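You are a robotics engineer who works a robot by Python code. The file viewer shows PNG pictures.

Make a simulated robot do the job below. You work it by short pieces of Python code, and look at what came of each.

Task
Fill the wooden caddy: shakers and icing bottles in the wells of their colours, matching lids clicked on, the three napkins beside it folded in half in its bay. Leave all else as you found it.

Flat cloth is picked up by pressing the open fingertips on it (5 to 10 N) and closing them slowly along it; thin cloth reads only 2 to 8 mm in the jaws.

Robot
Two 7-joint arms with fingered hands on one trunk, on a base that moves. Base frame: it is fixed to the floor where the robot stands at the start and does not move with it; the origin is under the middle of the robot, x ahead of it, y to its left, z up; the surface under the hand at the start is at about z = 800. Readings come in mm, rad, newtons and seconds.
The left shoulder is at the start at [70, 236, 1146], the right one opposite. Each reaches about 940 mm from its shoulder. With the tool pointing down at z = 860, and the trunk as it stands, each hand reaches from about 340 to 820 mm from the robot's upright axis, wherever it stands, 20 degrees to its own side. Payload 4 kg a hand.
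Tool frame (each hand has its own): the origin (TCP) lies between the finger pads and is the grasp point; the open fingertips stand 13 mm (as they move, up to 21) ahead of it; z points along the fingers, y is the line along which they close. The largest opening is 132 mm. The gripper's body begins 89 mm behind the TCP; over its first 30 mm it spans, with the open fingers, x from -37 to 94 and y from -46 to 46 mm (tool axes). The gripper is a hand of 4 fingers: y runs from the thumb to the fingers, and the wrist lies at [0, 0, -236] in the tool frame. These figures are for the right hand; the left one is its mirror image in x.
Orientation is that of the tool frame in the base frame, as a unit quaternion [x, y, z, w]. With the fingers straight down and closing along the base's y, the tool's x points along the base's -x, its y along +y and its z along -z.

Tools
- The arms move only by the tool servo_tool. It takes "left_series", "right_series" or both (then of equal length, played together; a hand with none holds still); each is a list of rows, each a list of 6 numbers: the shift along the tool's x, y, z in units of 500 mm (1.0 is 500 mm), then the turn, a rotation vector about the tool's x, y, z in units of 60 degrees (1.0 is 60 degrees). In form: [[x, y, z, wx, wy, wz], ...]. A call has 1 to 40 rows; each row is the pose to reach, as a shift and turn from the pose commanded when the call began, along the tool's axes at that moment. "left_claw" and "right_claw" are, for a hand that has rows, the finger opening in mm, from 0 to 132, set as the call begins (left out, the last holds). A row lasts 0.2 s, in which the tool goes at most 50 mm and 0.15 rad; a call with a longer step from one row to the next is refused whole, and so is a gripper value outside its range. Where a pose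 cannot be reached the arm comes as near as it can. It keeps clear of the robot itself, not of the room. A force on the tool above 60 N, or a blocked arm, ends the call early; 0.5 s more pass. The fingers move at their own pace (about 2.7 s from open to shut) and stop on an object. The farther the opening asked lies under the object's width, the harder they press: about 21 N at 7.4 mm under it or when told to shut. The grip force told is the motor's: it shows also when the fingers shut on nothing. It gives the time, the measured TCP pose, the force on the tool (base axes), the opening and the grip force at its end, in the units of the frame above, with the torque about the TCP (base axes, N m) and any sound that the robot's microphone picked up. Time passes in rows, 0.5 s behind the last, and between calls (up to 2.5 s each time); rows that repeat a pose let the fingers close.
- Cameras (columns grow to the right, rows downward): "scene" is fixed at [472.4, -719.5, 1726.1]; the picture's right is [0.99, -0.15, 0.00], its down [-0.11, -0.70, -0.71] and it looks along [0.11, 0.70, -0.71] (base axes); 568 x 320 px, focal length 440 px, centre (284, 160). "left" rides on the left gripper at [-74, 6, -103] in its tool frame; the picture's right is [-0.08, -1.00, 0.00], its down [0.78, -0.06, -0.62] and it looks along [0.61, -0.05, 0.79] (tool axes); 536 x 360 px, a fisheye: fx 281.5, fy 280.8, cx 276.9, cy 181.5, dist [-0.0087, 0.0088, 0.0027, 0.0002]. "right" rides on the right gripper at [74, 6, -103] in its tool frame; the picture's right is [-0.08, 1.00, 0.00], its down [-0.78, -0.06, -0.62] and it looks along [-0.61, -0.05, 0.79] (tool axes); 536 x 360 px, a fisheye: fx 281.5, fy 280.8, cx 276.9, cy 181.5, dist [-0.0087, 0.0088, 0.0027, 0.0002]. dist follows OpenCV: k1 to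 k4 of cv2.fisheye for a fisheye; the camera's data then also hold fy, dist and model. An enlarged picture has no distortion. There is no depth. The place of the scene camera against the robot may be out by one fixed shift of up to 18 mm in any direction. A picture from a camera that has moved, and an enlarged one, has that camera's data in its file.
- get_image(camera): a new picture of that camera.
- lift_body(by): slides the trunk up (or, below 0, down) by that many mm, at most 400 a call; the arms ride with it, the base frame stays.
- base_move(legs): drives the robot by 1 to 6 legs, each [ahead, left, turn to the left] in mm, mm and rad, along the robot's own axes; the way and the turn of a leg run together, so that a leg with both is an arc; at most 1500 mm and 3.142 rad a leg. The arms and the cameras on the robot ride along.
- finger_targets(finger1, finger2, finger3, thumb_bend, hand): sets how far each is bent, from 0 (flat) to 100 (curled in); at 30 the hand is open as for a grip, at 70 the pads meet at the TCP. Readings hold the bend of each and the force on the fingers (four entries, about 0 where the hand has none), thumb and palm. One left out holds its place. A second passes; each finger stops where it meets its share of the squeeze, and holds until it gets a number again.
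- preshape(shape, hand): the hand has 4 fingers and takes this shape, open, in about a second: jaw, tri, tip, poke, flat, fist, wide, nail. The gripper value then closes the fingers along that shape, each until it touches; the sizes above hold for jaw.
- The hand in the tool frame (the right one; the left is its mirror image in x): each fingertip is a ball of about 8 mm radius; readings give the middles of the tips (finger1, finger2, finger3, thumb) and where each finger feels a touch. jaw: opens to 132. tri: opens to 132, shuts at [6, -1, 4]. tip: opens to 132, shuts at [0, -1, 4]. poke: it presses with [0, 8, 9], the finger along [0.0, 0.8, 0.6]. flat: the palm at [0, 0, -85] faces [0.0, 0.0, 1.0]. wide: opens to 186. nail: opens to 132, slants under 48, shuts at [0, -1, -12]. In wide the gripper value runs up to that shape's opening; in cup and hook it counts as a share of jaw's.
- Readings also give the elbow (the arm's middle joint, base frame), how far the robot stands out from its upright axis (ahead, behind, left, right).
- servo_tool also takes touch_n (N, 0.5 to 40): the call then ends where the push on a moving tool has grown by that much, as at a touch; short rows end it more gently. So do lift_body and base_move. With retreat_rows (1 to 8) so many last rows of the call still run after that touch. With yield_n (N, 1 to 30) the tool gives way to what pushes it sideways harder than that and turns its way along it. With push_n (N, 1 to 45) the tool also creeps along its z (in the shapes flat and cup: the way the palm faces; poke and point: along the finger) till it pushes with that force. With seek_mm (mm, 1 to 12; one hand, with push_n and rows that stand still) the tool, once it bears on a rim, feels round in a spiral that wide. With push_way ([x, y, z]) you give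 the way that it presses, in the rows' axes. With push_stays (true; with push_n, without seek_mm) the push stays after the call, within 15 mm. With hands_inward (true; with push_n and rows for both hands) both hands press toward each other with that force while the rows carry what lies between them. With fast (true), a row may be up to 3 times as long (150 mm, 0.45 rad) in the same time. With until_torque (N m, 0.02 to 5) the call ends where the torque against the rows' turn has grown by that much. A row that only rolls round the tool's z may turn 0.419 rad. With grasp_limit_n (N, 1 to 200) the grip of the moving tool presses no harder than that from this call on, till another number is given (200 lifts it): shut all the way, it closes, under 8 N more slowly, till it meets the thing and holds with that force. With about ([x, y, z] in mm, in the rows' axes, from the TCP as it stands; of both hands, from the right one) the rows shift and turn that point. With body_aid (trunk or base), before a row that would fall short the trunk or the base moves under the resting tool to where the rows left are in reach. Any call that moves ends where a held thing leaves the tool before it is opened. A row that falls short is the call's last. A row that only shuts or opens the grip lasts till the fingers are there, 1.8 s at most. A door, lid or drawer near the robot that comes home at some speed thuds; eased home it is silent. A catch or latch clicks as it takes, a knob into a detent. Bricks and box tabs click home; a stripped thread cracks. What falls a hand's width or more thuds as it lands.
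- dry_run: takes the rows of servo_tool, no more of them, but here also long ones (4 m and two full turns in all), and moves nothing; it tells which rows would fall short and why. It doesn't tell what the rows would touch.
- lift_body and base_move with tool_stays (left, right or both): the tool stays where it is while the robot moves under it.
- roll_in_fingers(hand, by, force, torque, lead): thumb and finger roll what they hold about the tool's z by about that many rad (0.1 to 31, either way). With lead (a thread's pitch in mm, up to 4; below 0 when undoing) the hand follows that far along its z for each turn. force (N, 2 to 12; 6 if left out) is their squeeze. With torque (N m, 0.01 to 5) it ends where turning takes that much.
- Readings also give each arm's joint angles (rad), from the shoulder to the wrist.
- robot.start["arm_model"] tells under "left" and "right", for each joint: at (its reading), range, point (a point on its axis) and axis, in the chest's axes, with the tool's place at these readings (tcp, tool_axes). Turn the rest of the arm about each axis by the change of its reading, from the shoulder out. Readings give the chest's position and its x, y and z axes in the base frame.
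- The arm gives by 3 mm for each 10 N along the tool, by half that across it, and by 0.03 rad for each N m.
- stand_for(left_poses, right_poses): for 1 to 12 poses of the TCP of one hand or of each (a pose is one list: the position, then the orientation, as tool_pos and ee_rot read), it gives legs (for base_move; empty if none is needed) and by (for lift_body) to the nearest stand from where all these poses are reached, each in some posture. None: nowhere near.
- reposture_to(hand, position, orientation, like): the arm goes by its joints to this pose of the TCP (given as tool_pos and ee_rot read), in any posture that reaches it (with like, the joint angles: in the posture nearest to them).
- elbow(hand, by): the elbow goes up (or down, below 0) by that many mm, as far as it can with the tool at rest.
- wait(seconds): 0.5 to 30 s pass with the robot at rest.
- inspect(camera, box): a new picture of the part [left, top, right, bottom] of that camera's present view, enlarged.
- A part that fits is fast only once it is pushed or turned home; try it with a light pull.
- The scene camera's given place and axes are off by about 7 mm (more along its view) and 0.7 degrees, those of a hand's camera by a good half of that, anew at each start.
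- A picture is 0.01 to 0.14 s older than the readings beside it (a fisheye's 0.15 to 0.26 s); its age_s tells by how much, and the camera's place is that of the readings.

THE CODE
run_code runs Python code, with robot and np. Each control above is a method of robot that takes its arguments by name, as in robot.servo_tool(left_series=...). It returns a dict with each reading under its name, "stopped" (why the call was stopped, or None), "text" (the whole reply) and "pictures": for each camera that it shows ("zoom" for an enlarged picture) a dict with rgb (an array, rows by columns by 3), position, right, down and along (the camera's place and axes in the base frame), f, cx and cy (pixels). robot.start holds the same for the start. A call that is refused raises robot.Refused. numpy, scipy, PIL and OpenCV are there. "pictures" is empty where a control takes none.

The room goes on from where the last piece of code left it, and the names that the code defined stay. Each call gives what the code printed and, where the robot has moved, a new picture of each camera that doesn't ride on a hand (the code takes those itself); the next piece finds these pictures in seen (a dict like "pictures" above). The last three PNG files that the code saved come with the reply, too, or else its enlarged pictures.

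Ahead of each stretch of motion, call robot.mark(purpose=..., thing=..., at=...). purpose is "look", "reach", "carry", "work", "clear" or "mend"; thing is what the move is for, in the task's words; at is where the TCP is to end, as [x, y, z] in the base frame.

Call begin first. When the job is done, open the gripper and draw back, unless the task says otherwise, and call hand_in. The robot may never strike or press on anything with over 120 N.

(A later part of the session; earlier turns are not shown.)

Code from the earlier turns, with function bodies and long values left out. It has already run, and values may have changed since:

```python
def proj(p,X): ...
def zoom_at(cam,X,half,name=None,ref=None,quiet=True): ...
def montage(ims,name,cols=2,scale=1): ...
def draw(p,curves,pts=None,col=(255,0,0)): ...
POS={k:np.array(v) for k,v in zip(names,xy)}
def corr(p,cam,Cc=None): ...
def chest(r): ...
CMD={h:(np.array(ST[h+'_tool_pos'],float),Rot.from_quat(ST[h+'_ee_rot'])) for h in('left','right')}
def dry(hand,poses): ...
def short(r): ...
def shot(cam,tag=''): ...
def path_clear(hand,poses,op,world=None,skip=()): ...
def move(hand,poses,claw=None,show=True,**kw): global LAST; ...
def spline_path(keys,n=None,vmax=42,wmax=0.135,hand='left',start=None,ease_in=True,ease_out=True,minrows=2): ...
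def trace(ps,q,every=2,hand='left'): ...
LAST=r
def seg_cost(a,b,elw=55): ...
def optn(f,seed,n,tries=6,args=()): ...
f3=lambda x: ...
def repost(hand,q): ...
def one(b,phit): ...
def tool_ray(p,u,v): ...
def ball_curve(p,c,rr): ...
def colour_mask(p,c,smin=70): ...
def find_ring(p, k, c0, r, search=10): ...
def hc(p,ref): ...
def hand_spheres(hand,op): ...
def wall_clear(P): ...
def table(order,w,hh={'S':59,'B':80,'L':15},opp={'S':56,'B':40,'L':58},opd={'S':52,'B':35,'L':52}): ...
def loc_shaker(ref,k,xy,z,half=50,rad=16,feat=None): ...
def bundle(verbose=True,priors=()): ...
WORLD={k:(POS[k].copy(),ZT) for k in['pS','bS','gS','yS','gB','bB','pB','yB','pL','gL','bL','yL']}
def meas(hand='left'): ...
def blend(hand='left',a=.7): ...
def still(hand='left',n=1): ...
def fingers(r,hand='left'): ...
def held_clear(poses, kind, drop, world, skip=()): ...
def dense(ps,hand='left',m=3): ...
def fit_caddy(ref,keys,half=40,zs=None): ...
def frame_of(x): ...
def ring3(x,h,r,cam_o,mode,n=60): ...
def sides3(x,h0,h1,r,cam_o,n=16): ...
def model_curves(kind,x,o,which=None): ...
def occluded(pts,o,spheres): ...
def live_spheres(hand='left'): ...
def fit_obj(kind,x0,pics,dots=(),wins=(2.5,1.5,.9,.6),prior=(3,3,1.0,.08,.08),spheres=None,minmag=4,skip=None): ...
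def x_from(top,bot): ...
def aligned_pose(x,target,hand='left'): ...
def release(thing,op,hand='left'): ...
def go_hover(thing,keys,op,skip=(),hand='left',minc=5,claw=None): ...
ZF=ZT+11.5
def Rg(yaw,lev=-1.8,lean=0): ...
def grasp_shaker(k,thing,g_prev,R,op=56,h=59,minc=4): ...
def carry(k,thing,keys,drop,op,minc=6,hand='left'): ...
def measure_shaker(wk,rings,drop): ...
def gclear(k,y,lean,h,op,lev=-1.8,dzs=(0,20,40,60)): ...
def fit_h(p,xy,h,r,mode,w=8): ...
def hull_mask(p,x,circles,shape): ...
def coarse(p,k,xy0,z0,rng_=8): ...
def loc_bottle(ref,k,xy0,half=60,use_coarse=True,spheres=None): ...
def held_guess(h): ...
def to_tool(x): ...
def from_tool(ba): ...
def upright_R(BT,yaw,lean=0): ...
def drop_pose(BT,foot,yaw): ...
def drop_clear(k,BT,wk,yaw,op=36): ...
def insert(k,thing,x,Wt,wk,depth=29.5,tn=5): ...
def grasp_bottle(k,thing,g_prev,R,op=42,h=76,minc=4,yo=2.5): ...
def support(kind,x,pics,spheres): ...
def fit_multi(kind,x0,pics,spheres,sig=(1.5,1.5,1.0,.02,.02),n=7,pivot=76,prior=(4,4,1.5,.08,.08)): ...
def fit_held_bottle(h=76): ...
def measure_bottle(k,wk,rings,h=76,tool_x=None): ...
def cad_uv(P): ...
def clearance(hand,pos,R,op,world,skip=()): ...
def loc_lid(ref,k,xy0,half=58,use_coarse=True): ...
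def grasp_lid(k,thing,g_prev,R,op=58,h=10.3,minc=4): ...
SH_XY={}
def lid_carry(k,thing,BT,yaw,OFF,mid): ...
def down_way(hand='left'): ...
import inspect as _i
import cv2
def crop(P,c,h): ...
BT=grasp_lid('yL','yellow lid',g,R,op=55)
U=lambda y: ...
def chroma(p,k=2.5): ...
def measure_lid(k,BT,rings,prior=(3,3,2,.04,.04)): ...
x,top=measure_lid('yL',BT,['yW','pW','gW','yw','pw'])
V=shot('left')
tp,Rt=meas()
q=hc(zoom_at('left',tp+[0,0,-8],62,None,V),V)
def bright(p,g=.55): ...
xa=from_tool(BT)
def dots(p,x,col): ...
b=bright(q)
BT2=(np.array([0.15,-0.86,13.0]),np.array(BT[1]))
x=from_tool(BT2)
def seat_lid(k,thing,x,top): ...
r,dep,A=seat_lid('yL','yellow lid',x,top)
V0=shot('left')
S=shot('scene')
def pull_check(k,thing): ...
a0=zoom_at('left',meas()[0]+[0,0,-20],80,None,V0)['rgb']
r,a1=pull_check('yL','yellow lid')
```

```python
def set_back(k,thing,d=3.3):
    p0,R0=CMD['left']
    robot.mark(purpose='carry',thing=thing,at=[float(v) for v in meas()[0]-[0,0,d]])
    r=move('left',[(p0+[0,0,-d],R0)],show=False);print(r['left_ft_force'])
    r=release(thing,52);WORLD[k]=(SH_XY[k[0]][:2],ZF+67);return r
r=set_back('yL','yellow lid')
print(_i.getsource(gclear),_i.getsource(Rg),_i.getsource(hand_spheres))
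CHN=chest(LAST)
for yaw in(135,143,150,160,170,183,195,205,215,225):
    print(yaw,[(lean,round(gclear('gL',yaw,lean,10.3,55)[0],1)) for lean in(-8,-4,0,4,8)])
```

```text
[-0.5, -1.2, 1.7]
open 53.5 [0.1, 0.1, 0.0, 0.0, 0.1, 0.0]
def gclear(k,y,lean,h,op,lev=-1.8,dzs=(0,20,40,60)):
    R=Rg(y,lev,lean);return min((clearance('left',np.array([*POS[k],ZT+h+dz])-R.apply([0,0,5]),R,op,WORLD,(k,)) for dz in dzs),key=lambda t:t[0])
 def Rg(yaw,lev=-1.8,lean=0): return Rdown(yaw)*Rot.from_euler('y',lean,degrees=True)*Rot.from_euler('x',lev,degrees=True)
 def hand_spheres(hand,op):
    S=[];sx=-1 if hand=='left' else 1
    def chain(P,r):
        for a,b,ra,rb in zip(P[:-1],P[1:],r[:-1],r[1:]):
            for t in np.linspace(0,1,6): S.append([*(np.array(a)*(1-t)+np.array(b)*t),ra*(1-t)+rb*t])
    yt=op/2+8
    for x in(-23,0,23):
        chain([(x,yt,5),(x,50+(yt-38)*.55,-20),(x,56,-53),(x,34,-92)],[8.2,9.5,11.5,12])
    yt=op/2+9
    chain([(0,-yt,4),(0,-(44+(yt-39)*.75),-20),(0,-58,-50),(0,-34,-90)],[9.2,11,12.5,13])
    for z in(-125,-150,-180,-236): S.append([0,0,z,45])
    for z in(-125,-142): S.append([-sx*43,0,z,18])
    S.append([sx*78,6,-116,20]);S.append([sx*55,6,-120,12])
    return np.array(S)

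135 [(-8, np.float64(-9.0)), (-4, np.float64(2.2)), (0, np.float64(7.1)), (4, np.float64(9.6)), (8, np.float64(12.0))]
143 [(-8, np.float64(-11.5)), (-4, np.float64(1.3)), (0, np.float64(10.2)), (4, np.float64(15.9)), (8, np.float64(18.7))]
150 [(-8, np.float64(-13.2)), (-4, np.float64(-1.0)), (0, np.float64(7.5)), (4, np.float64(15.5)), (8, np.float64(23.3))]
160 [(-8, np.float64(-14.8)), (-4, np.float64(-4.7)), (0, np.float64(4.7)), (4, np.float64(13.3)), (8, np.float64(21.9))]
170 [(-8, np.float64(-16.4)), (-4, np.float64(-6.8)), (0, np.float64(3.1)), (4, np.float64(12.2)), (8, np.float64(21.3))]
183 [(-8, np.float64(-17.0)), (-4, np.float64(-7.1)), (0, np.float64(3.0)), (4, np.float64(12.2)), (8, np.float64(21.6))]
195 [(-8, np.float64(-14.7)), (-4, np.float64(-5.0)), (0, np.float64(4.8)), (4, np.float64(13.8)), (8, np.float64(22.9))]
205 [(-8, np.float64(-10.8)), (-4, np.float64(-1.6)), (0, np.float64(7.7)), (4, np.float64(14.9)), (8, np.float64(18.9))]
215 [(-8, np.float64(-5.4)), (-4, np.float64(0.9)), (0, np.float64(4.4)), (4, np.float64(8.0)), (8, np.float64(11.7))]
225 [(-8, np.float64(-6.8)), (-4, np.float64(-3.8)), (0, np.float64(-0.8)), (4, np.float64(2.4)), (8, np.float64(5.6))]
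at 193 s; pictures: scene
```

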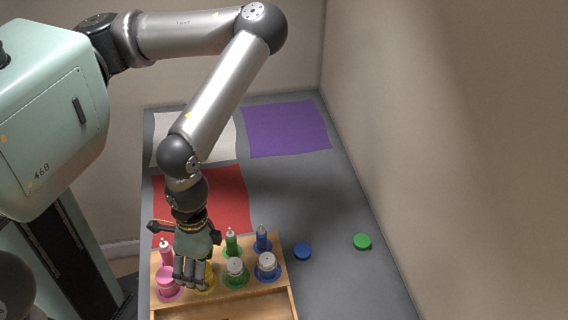

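```python
p0,R0=CMD['left'];R=Rg(147,lean=3.5);print(gclear('gL',147,3.5,11,55))
keys=[(p0+[0,0,30],R0),(p0+[10,0,66],R0),(np.array([500,-185,962.]),Rg(152,lean=2)),(np.array([690,-135,905.]),R),(np.array([POS['gL'][0]-6,POS['gL'][1]+2,858.]),R)]
ps=spline_path(keys);Q=trace(ps,np.array(LAST['left_joint angles']))
r=go_hover('green lid',keys,55,skip=('yL','yS'))
H=shot('left');g,x,im=loc_lid(H,'gL',POS['gL']);print(g)
S=shot('scene');z=zoom_at('scene',[*POS['gL'],930],70,None,S);z2=zoom_at('scene',SH_XY['y']+[0,0,-10],50,None,S)
montage([im,z['rgb'],z2['rgb'],H['rgb']],'m1.png',cols=2,scale=1.2)
```

```text
(np.float64(15.383236460537773), 'wall')
1 [ 368. -198.  909.] [ 1.88  0.23 -1.92  2.12 -1.14  0.09  1.99] 0 [ 530.   31. 1325.]
3 [ 411. -195.  959.] [ 1.98  0.32 -1.89  2.09 -1.18  0.22  1.86] 0 [ 530.   66. 1357.]
5 [ 491. -186.  962.] [ 2.    0.41 -1.97  1.95 -1.18  0.25  1.57] 0 [ 537.   97. 1358.]
7 [ 569. -169.  953.] [ 1.99  0.48 -2.07  1.79 -1.16  0.27  1.3 ] 0 [ 544.  120. 1350.]
9 [ 642. -147.  927.] [ 1.95  0.51 -2.16  1.6  -1.11  0.29  1.05] 0 [ 550.  130. 1333.]
11 [ 712. -131.  891.] [ 1.87  0.48 -2.24  1.34 -1.03  0.35  0.84] 0 [ 556.  116. 1305.]
13 [ 747. -127.  858.] [ 1.78  0.42 -2.29  1.14 -0.98  0.41  0.75] 0 [ 558.   95. 1278.]
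13 clear (np.float64(14.362837444471545), 'yB') every row is in reach
t=196.2 stop=None
 left pos=[ 747.4 -127.1  859. ] yaw=146.7 zax=[0.033, -0.056, -0.998] F=[-0.1 -0.4  0.2] M=[ 0.07  0.   -0.01] op=54.1 grip=0.0 q=[ 1.74  0.46 -2.17  1.14 -1.08  0.34  0.69]
  left joints allow a turn about the tool's z of: [3.84, -2.618]
  stops so far: 1, the hardest at 60 N
[ 751.58 -131.89  799.15]
at 196 s; pictures: scene, m1.png
```

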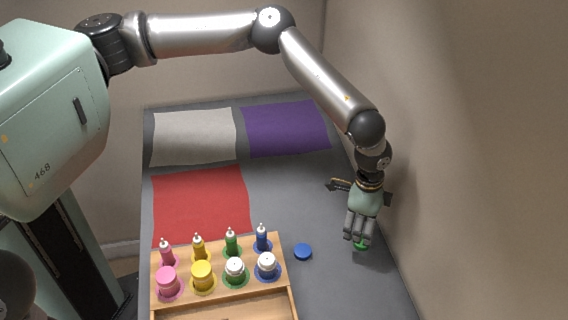

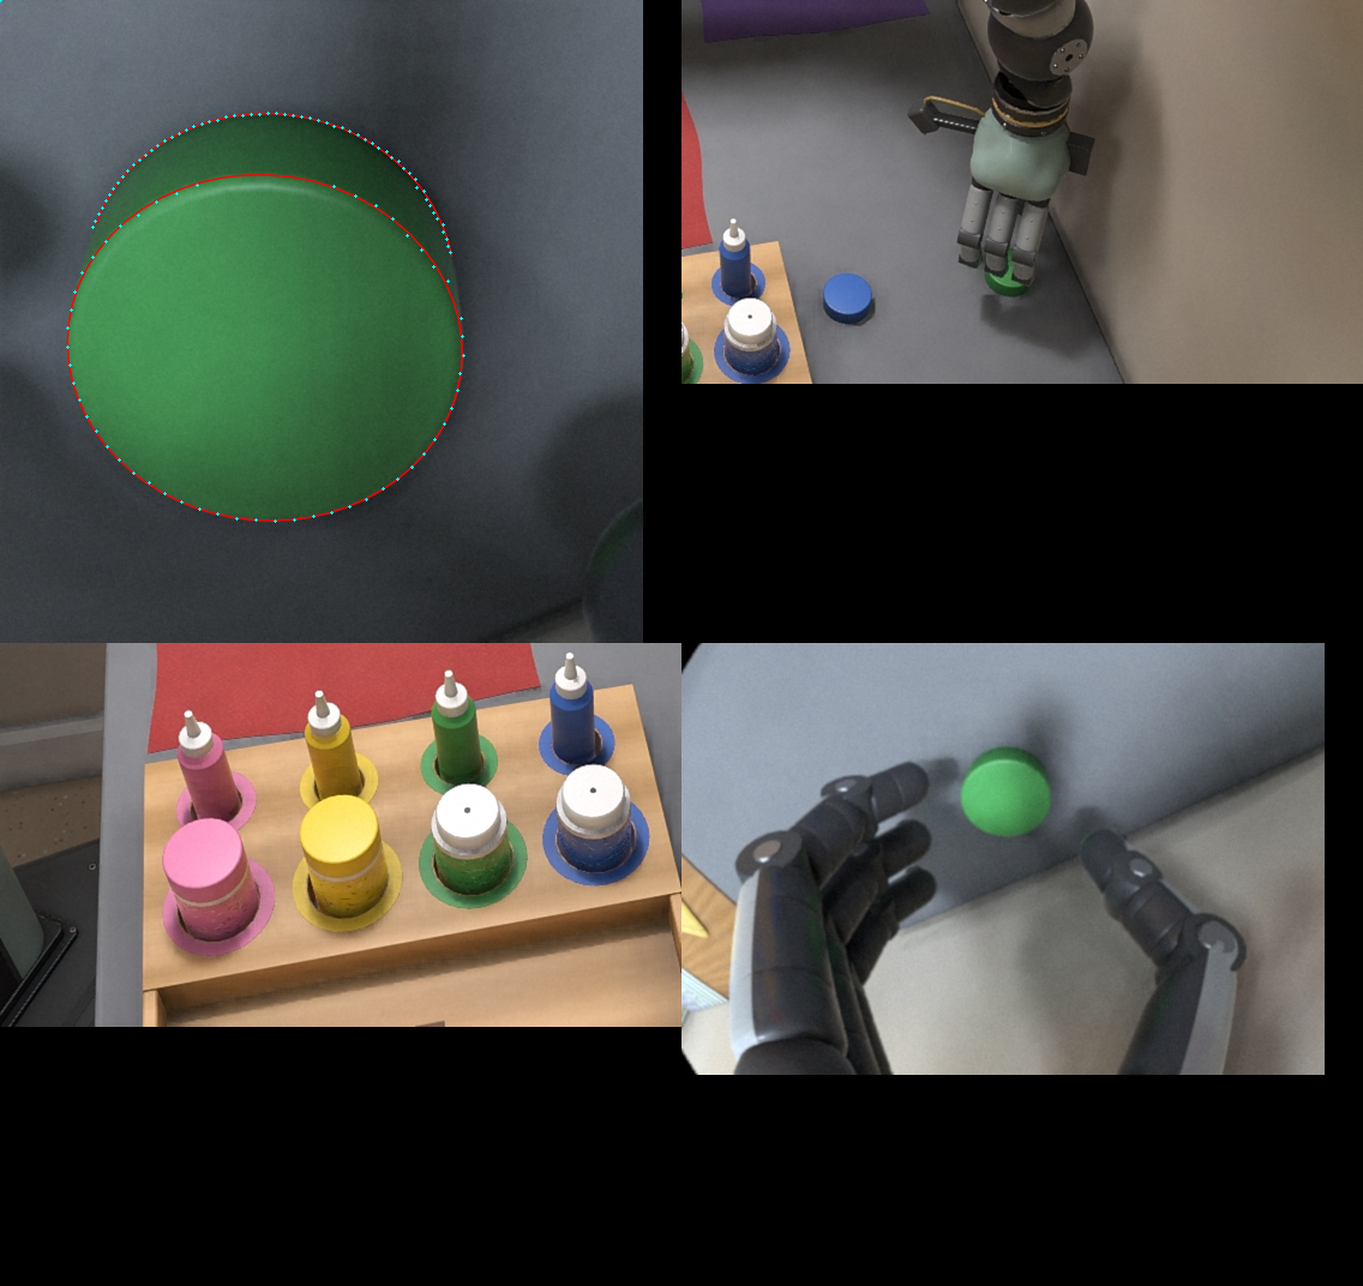

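```python
print(short(dry('left',[(np.array([g[0],g[1],815.]),R)])))
BT=grasp_lid('gL','green lid',g,R,op=55,h=11)
for y in (145,152,157,162,205,210,215): print(y,path_clear('left',[drop_pose(BT,SH_XY['g']+[0,0,-13],y)],52,skip=('gL','gS')))
```

```text
every row is in reach
again [ 751.56 -131.87  799.26]
clear (np.float64(15.367823523686184), 'wall')
t=197.6 stop=None
 left pos=[ 751.9 -131.5  815.4] yaw=146.9 zax=[0.039, -0.059, -0.997] F=[-0.1 -0.5  0.2] M=[ 0.08 -0.01 -0.01] op=54.1 grip=0.1 q=[ 1.65  0.42 -2.17  1.06 -1.02  0.31  0.68]
  left joints allow a turn about the tool's z of: [3.84, -2.618]
  stops so far: 1, the hardest at 60 N
at grasp [ 751.18 -132.11  798.25] in tool [-0.67  0.73  6.14] [0.1, 0.1, 0.0, 0.1, 0.1, 0.0]
t=200.2 stop=None
 left pos=[ 751.7 -131.5  815.6] yaw=146.9 zax=[0.039, -0.059, -0.997] F=[-0.1 -0.1  0. ] M=[ 0.03  0.02 -0.01] op=30.0 grip=12.4 q=[ 1.65  0.42 -2.17  1.06 -1.02  0.31  0.68]
  left_mean force: [-0.12, -0.07, 0.23]
  left_touch: [[-18.6, 12.1, 6.0], [1.2, 20.5, 4.5], [17.9, 10.3, 3.8], [0.1, -22.1, 3.3]]
  right_mean force: [-0.36, -0.09, 0.45]
  left joints allow a turn about the tool's z of: [3.84, -2.618]
  stops so far: 1, the hardest at 60 N
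 tips [[-23.5, 15.6, 5.7], [0.8, 25.6, 4.2], [22.5, 13.6, 5.3], [-0.2, -29.2, 3.1]] ff [4.4, 3.9, 3.8, 0.1, 11.5, 0.0]
closed [ 751.86 -130.51  801.54] [ 0.12 -1.38] (array([-1.31, -1.32, 13.97]), array([ 0.05,  0.04, -1.  ]))
145 (np.float64(3.2617095675322965), 'yL')
152 (np.float64(7.92413159676607), 'yL')
157 (np.float64(11.486487148703015), 'yL')
162 (np.float64(7.177161864339258), 'gB')
205 (np.float64(8.543616156173009), 'gB')
210 (np.float64(11.173577547972364), 'gB')
215 (np.float64(10.29411811975249), 'bS')
at 200 s; pictures: scene, m2.png
```

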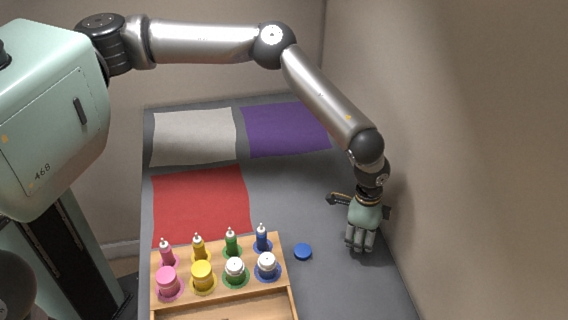

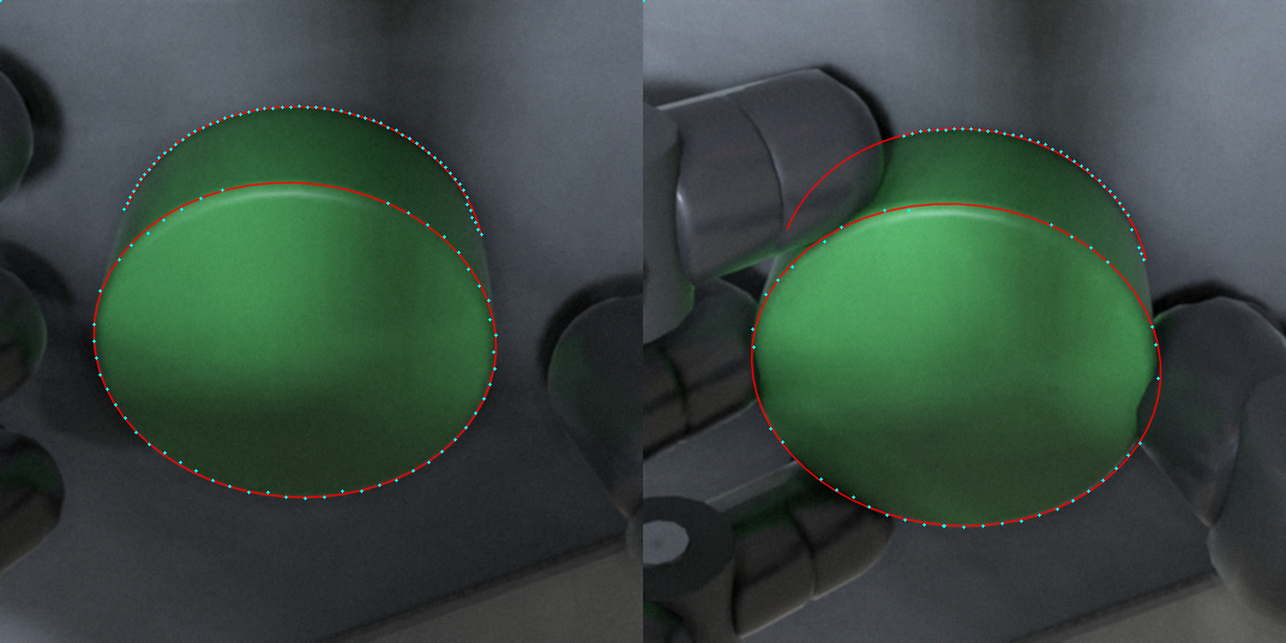

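```python
def measure_lid(k,BT,rings,prior=(2,2,1.2,.03,.03)):
    V=shot('left');S=shot('scene');tp,Rt=meas();SP=live_spheres()
    dh,info,sd=fit_caddy(V,rings);print('hand',dh,info,round(sd,2))
    ds,info,sd=fit_caddy(S,rings);print('scene',ds,info,round(sd,2))
    q=hc(zoom_at('left',tp+[0,0,-20],80,None,V),V);s=corr(zoom_at('scene',SH_XY[k[0]]+[0,0,0],27,None,S),'scene');s['position']=s['position']+dh[:3]-ds[:3]
    x,ims=fit_obj('L',from_tool(BT),[q,s],wins=(1.,.7,.5),prior=prior,minmag=2.,spheres=SP)
    x2,_=fit_multi('L',from_tool(BT),[q,s],SP,n=5,sig=(.8,.8,.6,.025,.025),pivot=10,prior=prior)
    top=SH_XY[k[0]]+dh[:3];b,R=frame_of(x)
    SP2=np.vstack([SP,[[*(b+R[:,2]*8+R@[14*np.cos(a),14*np.sin(a),0]),9] for a in np.linspace(0,6.28,14)]])
    xs,im2=fit_obj('C',[top[0],top[1],top[2]-79.3,0,0],[q],wins=(.9,.6,.5),prior=(1.5,1.5,.3,.002,.002),minmag=2.,spheres=SP2)
    print('collar vs scene-based',xs[:3]+[0,0,79.3]-top)
    top2=np.array([*((xs[:2]*2+top[:2])/3),top[2]])
    for nm,xx in(('grasp',from_tool(BT)),('local',x),('multi',x2)): print(nm,'lid-top',xx[:3]-top2,'tilt',np.degrees(xx[3:]),'in tool',to_tool(xx))
    b=bright(q);montage([draw(dots(b,x,(255,0,0)),model_curves('C',xs,q['position']),col=(0,255,0)),dots(bright(s),x,(255,0,0))['rgb']],'m1.png',scale=1.5)
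    return x,top2
U=lambda y:upright_R(BT,y)
mid=[(np.array([725,-135,862.]),U(148)),(np.array([590,-175,952.]),U(153)),(np.array([470,-193,960.]),U(157))]
r=lid_carry('gL','green lid',BT,157,np.array([-4,4.3,-.4]),mid)
x,top=measure_lid('gL',BT,['gW','yW','bW','gw','yw'])
```

```text
12 (np.float64(10.806648597041914), 'yL') (np.float64(24.94938048684193), 'yL') every row is in reach
t=203.1 stop=None
 left pos=[ 437.5 -196.2  912.5] yaw=156.8 zax=[0.022, -0.064, -0.998] F=[ 0.  -0.1 -0.1] M=[0.04 0.   0.  ] op=30.4 grip=12.1 q=[ 1.9   0.33 -1.96  2.05 -1.15  0.09  1.82]
  left_touch: [[-18.3, 11.7, 5.1], [1.7, 21.3, 4.8], [17.6, 10.8, 4.2], [-0.2, -22.7, 3.4]]
  left joints allow a turn about the tool's z of: [5.061, -1.222]
  stops so far: 1, the hardest at 60 N
 tips [[-23.1, 14.8, 5.3], [0.8, 25.6, 4.2], [22.5, 13.6, 5.3], [-0.5, -28.3, 3.1]] ff [5.4, 4.5, 4.6, 0.1, 12.1, 0.1]
hand [-3.29  1.71  4.5   0.08] [('gW', np.float64(0.47)), ('yW', np.float64(0.26)), ('gw', np.float64(0.57))] 1.89
scene [ 0.01 -0.08 -0.02 -0.  ] [('gW', np.float64(0.65)), ('bW', np.float64(0.71)), ('yw', np.float64(0.26))] 0.08
collar vs scene-based [ 0.27  0.02 -0.01]
grasp lid-top [-1.67  1.88  2.44] tilt [-0.32  0.19] in tool (array([-1.31, -1.32, 13.97]), array([ 0.05,  0.04, -1.  ]))
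local lid-top [-1.37  1.42  2.2 ] tilt [-0.12 -0.74] in tool (array([-0.87, -1.03, 14.24]), array([ 0.03,  0.05, -1.  ]))
multi lid-top [-1.08  1.4   1.94] tilt [ 0.02 -1.24] in tool (array([-0.61, -1.14, 14.51]), array([ 0.03,  0.06, -1.  ]))
at 203 s; pictures: scene, m1.png
```

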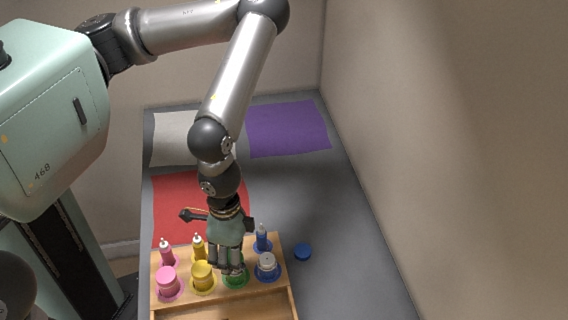

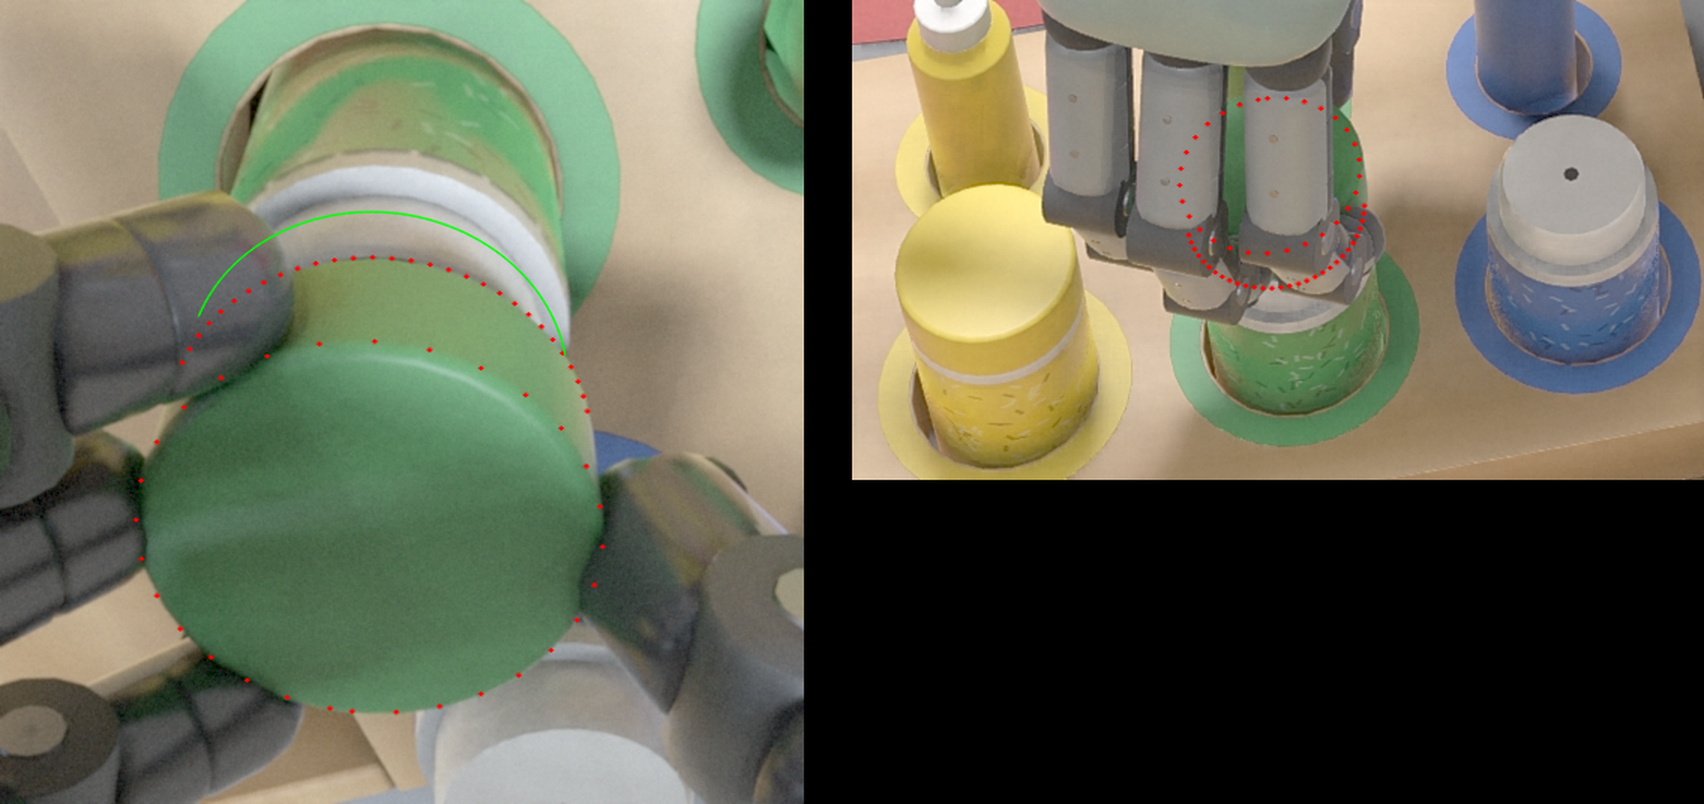

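```python
x,top=measure_lid('gL',BT,['gW','bW','gw','yw'])
```

```text
hand [-5.44  3.11 -1.54 -0.  ] [('gW', np.float64(0.46)), ('gw', np.float64(0.62))] 0.05
scene [ 0.   -0.08 -0.01 -0.  ] [('gW', np.float64(0.65)), ('bW', np.float64(0.71)), ('yw', np.float64(0.26))] 0.09
collar vs scene-based [ 0.35 -0.23  0.06]
grasp lid-top [0.43 0.65 8.47] tilt [-0.32  0.19] in tool (array([-1.31, -1.32, 13.97]), array([ 0.05,  0.04, -1.  ]))
local lid-top [-0.    0.29  9.11] tilt [-0.27  0.22] in tool (array([-1.54, -0.79, 13.35]), array([ 0.05,  0.04, -1.  ]))
multi lid-top [-0.38  0.52  9.56] tilt [1.68 1.76] in tool (array([-1.95, -0.82, 12.88]), array([ 0.08,  0.06, -0.99]))
at 203 s; pictures: m1.png
```

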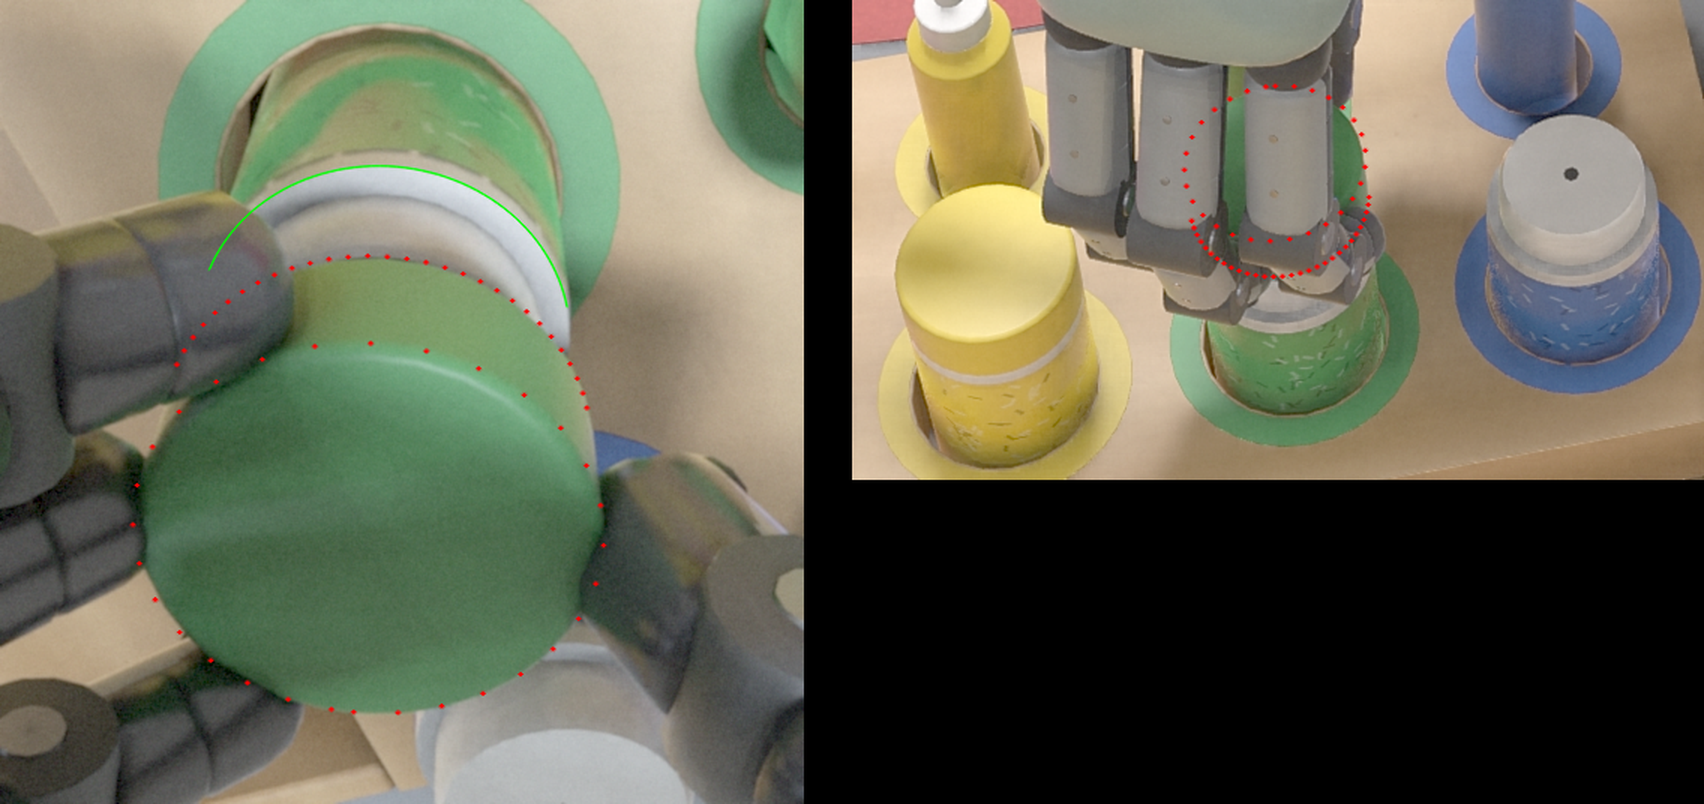

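```python
BT2=(np.array([-1.05,-1.2,14.2]),np.array(BT[1]))
x=from_tool(BT2);print(x[:3]-top,np.degrees(x[3:]))
def press_and_check(k,thing,x,top):
    r,dep,A=seat_lid(k,thing,x,top)
    if dep>9:
        robot.mark(purpose='work',thing=thing,at=[float(v) for v in meas()[0]-[0,0,3]])
        r=move('left',still(n=4),push_n=15,push_way=down_way());print('depth',A[0][2]-3.5-meas()[0][2])
    V0=shot('left');a0=zoom_at('left',meas()[0]+[0,0,-20],80,None,V0)['rgb'];ims=[a0]
    if 'snap' in r['text']:
        r,a1=pull_check(k,thing);ims.append(a1)
    S=shot('scene');ims.append(zoom_at('scene',SH_XY[k[0]],27,None,S)['rgb'])
    montage(ims,'m1.png',cols=3,scale=1.)
    return r
r=press_and_check('gL','green lid',x,top)
```

```text
[0.63 0.43 8.26] [-0.32  0.19]
t=205.6 stop=stopped in row 9 (left hand): the force on the tool changed by as much as was asked; the commanded pose now lies on the row's line, as far along as the tool got
 left pos=[ 437.8 -197.3  892.7] yaw=157.1 zax=[0.024, -0.054, -0.998] F=[0.2 0.3 0.8] M=[-0.03  0.02 -0.01] op=30.4 grip=17.8 q=[ 1.86  0.31 -1.98  2.02 -1.14  0.06  1.81]
  left_touch: [[-18.4, 11.8, 4.8], [0.7, 20.6, 3.9], [17.7, 9.8, 4.4], [-0.1, -21.3, 2.9]]
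  left joints allow a turn about the tool's z of: [5.061, -1.222]
  stops so far: 1, the hardest at 60 N
  stopped in row 9 (left hand): the force on the tool changed by as much as was asked; the commanded pose now lies on the row's line, as far along as the tool got
depth below top 11.534001075683705 stopped in row 9 (left hand): the force on the tool changed by as much as was asked; the commanded pose now lies on the row's line, as far along as the tool got
t=206.6 stop=None
 left pos=[ 437.3 -197.   889.6] yaw=157.1 zax=[0.024, -0.054, -0.998] F=[ 1.4  1.1 13.1] M=[ 0.07  0.03 -0.02] op=30.7 grip=18.1 q=[ 1.85  0.31 -1.98  2.02 -1.14  0.05  1.81]
  left_mean force: [1.04, 0.29, 9.87]
  left_touch: [[-17.3, 11.6, 5.1], [0.3, 20.7, 3.0], [17.7, 8.7, 3.0], [-0.9, -22.0, 3.1]]
  right_mean force: [-0.21, -0.15, 0.18]
  left joints allow a turn about the tool's z of: [5.061, -1.222]
  heard: snap
  stops so far: 1, the hardest at 60 N
depth 14.634001075683727
pull [0.07, -0.15, -0.94] [-0.2  0.1  3.8]
at 208 s; pictures: scene, m1.png
```

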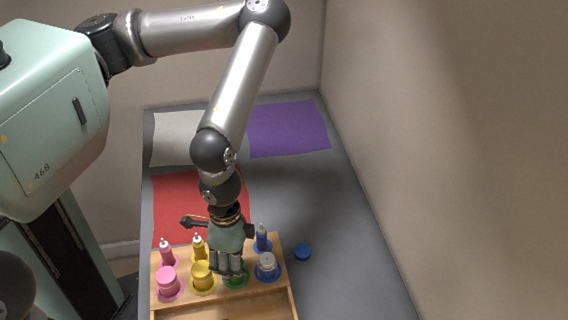

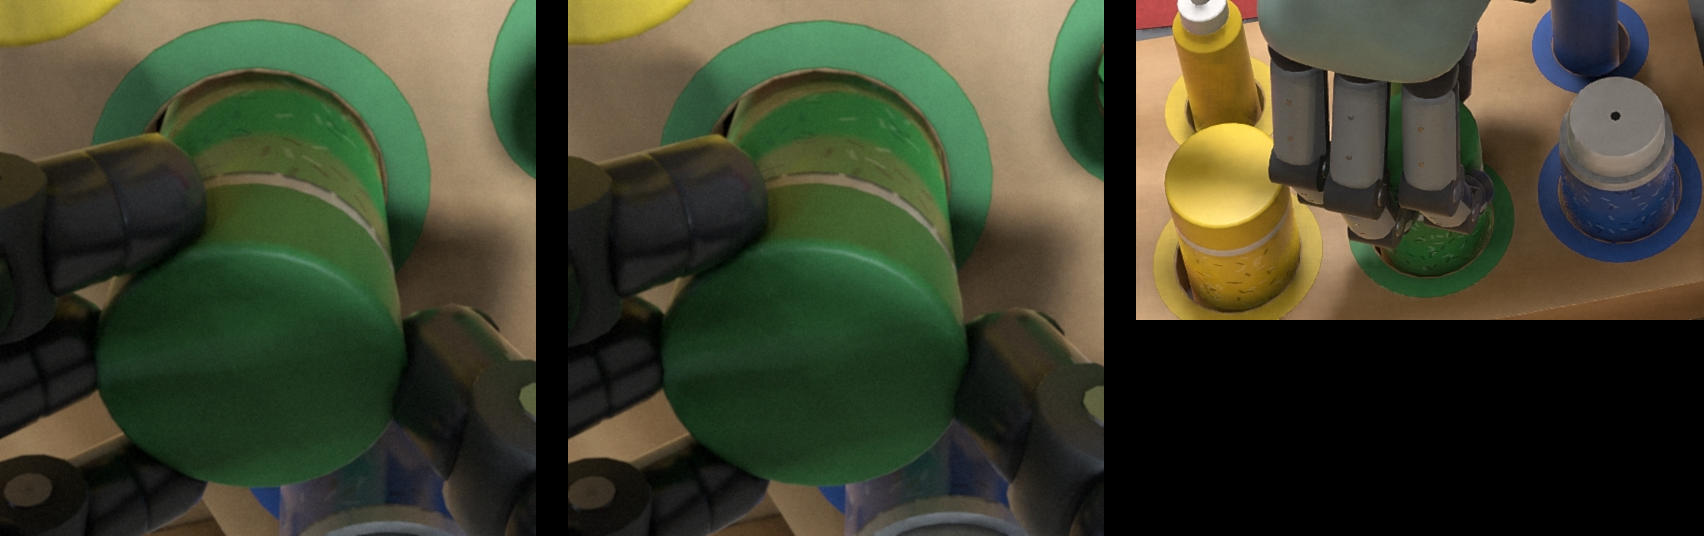

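```python
r=set_back('gL','green lid',3.0)
CHN=chest(LAST)
for yaw in(110,120,135,150,160,170,183,195,205,215,225,235):
    print(yaw,[(lean,round(gclear('bL',yaw,lean,10.5,55,dzs=(0,20,40,60,90,120))[0],1),gclear('bL',yaw,lean,10.5,55)[1]) for lean in(-3,0,3)])
for y in (145,152,157,162,200,205,210,215,220,225): print(y,path_clear('left',[(SH_XY['b']+[0,0,-1],Rg(y))],52,skip=('bL','bS')))
```

```text
[0.5, 0.1, 2.3]
open 53.5 [0.1, 0.0, 0.0, 0.0, 0.0, 0.0]
110 [(-3, np.float64(-9.5), 'caddy'), (0, np.float64(-9.5), 'caddy'), (3, np.float64(-9.5), 'caddy')]
120 [(-3, np.float64(-9.5), 'caddy'), (0, np.float64(-9.5), 'caddy'), (3, np.float64(-9.5), 'caddy')]
135 [(-3, np.float64(-9.5), 'caddy'), (0, np.float64(-9.5), 'caddy'), (3, np.float64(-9.5), 'caddy')]
150 [(-3, np.float64(-4.3), 'caddy'), (0, np.float64(-5.9), 'caddy'), (3, np.float64(-7.8), 'caddy')]
160 [(-3, np.float64(1.1), 'caddy'), (0, np.float64(-0.7), 'caddy'), (3, np.float64(-2.5), 'caddy')]
170 [(-3, np.float64(0.5), 'bB'), (0, np.float64(-5.9), 'bB'), (3, np.float64(-11.3), 'bB')]
183 [(-3, np.float64(3.0), 'bB'), (0, np.float64(-2.6), 'bB'), (3, np.float64(-6.9), 'bB')]
195 [(-3, np.float64(14.1), 'bB'), (0, np.float64(11.3), 'bB'), (3, np.float64(9.7), 'bB')]
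205 [(-3, np.float64(21.8), 'caddy'), (0, np.float64(20.0), 'caddy'), (3, np.float64(17.5), 'bS')]
215 [(-3, np.float64(14.0), 'caddy'), (0, np.float64(12.4), 'caddy'), (3, np.float64(10.7), 'caddy')]
225 [(-3, np.float64(7.1), 'caddy'), (0, np.float64(5.7), 'caddy'), (3, np.float64(4.4), 'caddy')]
235 [(-3, np.float64(1.1), 'caddy'), (0, np.float64(0.1), 'caddy'), (3, np.float64(-1.0), 'caddy')]
145 (np.float64(3.3408202253215062), 'gL')
152 (np.float64(8.082043776147145), 'gL')
157 (np.float64(11.355719978045212), 'bB')
162 (np.float64(7.952938485165987), 'bB')
200 (np.float64(4.5264741854420265), 'bB')
205 (np.float64(9.220242182653962), 'bB')
210 (np.float64(12.127200837996376), 'bB')
215 (np.float64(15.180603187724948), 'bB')
220 (np.float64(18.422457993726404), 'bB')
225 (np.float64(21.643827080145616), 'gL')
at 210 s; pictures: scene
```

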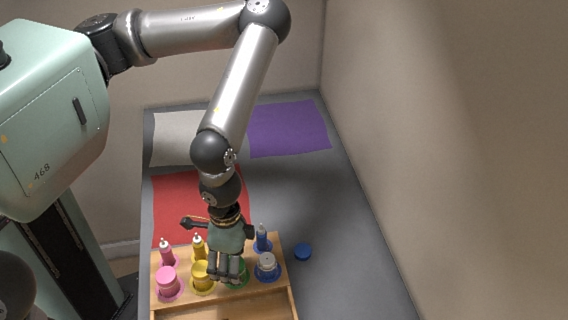

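```python
p0,R0=CMD['left'];R=Rg(205)
keys=[(p0+[0,0,30],R0),(p0+[8,0,62],Rg(160)),(np.array([530,-190,958.]),Rg(185)),(np.array([598,-150,925.]),Rg(203)),(np.array([*POS['bL'],858.]),R)]
ps=spline_path(keys);Q=trace(ps,np.array(LAST['left_joint angles']))
r=go_hover('blue lid',keys,55,skip=('gL','gS'))
H=shot('left');g,x,im=loc_lid(H,'bL',POS['bL']);print(g)
S=shot('scene');z2=zoom_at('scene',SH_XY['g']+[0,0,-10],50,None,S)
montage([im,z2['rgb']],'m1.png',cols=2,scale=1.2)
```

```text
1 [ 437. -197.  910.] [ 1.88  0.32 -1.96  2.02 -1.16  0.09  1.81] 0 [ 540.   60. 1323.]
3 [ 459. -197.  955.] [ 1.95  0.36 -1.91  1.96 -1.22  0.24  1.87] 0 [ 538.   78. 1345.]
5 [ 510. -193.  958.] [ 1.94  0.41 -1.94  1.85 -1.24  0.26  1.95] 0 [ 543.   93. 1340.]
7 [ 568. -173.  949.] [ 1.92  0.47 -1.98  1.74 -1.25  0.26  2.02] 0 [ 549.  114. 1330.]
9 [ 602. -143.  903.] [ 1.84  0.54 -2.03  1.69 -1.2   0.18  2.08] 0 [ 559.  135. 1301.]
11 [ 604. -137.  858.] [ 1.77  0.54 -2.06  1.66 -1.14  0.12  2.08] 0 [ 563.  133. 1276.]
11 clear (np.float64(14.957291188535212), 'gB') every row is in reach
t=212.4 stop=None
 left pos=[ 605.4 -135.7  857.8] yaw=-155.0 zax=[0.016, -0.025, -1.0] F=[ 0.7  0.  -0.4] M=[-0.01  0.12 -0.01] op=54.5 grip=0.2 q=[ 1.79  0.54 -2.09  1.69 -1.12  0.12  2.1 ]
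  left joints allow a turn about the tool's z of: [5.236, -1.047]
  stops so far: 1, the hardest at 60 N
[ 601.05 -136.24  796.62]
at 212 s; pictures: scene, m1.png
```

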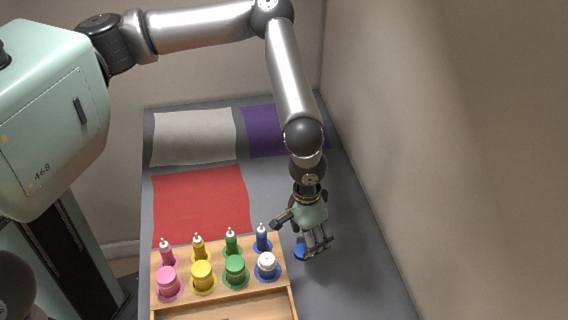

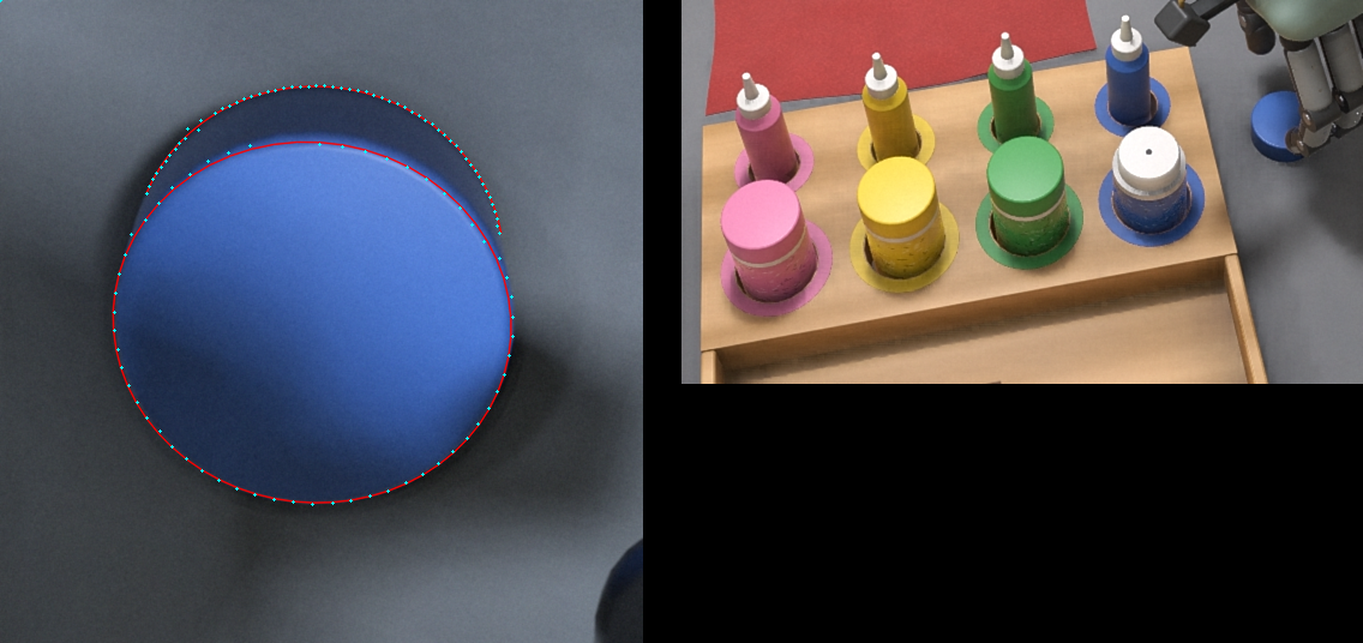

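```python
BT=grasp_lid('bL','blue lid',g,R,op=55,h=11.8)
```

```text
again [ 601.28 -136.17  796.65]
clear (np.float64(19.61586135356037), 'caddy')
t=213.9 stop=None
 left pos=[ 600.7 -137.   814.9] yaw=-155.0 zax=[0.014, -0.034, -0.999] F=[0.2 0.3 0. ] M=[-0.03  0.03  0.  ] op=54.5 grip=0.1 q=[ 1.71  0.53 -2.1   1.65 -1.06  0.06  2.08]
  left joints allow a turn about the tool's z of: [5.236, -1.047]
  stops so far: 1, the hardest at 60 N
at grasp [ 599.89 -136.66  800.42] in tool [-0.59 -0.75  2.66] [0.1, 0.0, 0.1, 0.1, 0.0, 0.0]
t=216.8 stop=None
 left pos=[ 600.6 -136.9  815.1] yaw=-155.0 zax=[0.014, -0.034, -0.999] F=[ 0.3 -0.1  0. ] M=[ 0.03  0.05 -0.02] op=29.0 grip=15.7 q=[ 1.71  0.53 -2.1   1.66 -1.06  0.06  2.08]
  left_mean force: [0.31, 0.09, 0.13]
  left_touch: [[-18.0, 9.5, 3.6], [0.4, 20.3, 4.1], [17.8, 10.1, 2.4], [0.2, -21.3, 2.2]]
  right_mean force: [-0.11, -0.18, 0.23]
  left joints allow a turn about the tool's z of: [5.236, -1.047]
  stops so far: 1, the hardest at 60 N
 tips [[-22.9, 12.6, 5.8], [-0.2, 25.8, 4.9], [23.0, 13.2, 4.5], [-0.2, -29.4, 2.8]] ff [5.0, 5.0, 4.5, 0.0, 13.3, 0.0]
closed [ 599.96 -136.14  802.32] [0.34 0.92] (array([-0.24, -1.43, 12.74]), array([ 0.01,  0.05, -1.  ]))
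at 217 s; pictures: scene, m2.png
```

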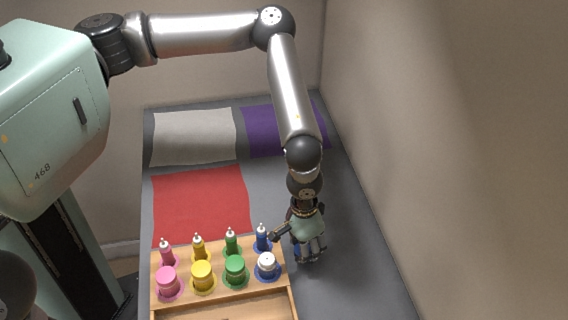

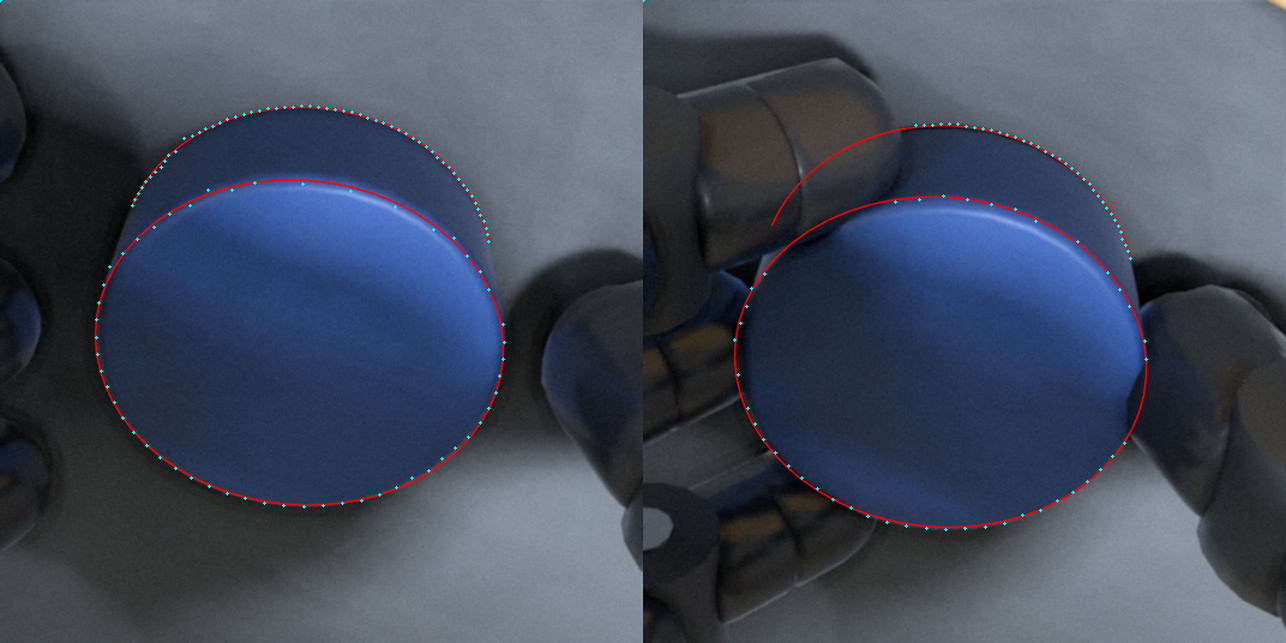

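```python
U=lambda y:upright_R(BT,y)
mid=[(np.array([598,-143,880.]),U(208)),(np.array([565,-180,935.]),U(216))]
r=lid_carry('bL','blue lid',BT,220,np.array([-4.5,3,-.8]),mid)
x,top=measure_lid('bL',BT,['bW','bw','gw'])
```

```text
8 (np.float64(18.572529236194818), 'caddy') (np.float64(21.53247105623933), 'caddy') every row is in reach
t=218.9 stop=None
 left pos=[ 508.9 -194.1  910.1] yaw=-140.1 zax=[0.035, -0.032, -0.999] F=[ 0.5  0.5 -0.5] M=[-0.1   0.09  0.  ] op=29.0 grip=18.0 q=[ 1.88  0.38 -1.98  1.87 -1.19  0.13  2.69]
  left_touch: [[-18.4, 10.3, 3.1], [0.8, 20.1, 4.5], [18.2, 9.9, 3.9], [-0.1, -22.6, 1.4]]
  left joints allow a turn about the tool's z of: [5.934, -0.349]
  stops so far: 1, the hardest at 60 N
 tips [[-22.9, 12.6, 5.8], [0.2, 25.8, 5.0], [23.4, 11.7, 3.9], [0.4, -27.5, 3.4]] ff [6.1, 6.2, 6.0, 0.1, 16.5, 0.0]
hand [-4.87  1.07 -1.58 -0.01] [('bW', np.float64(0.56)), ('bw', np.float64(0.46)), ('gw', np.float64(0.54))] 0.07
scene [-0.05 -0.14  0.    0.  ] [('bW', np.float64(0.68)), ('gw', np.float64(0.4))] 0.08
collar vs scene-based [ 0.32  0.11 -0.01]
grasp lid-top [0.11 1.09 7.39] tilt [-0.06  0.22] in tool (array([-0.24, -1.43, 12.74]), array([ 0.01,  0.05, -1.  ]))
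local lid-top [0.49 1.29 7.37] tilt [ 0.8  -1.66] in tool (array([ 0.18, -1.34, 12.77]), array([-0.02,  0.04, -1.  ]))
multi lid-top [0.51 1.31 7.34] tilt [ 0.82 -1.66] in tool (array([ 0.2 , -1.35, 12.8 ]), array([-0.02,  0.04, -1.  ]))
at 219 s; pictures: scene, m1.png
```

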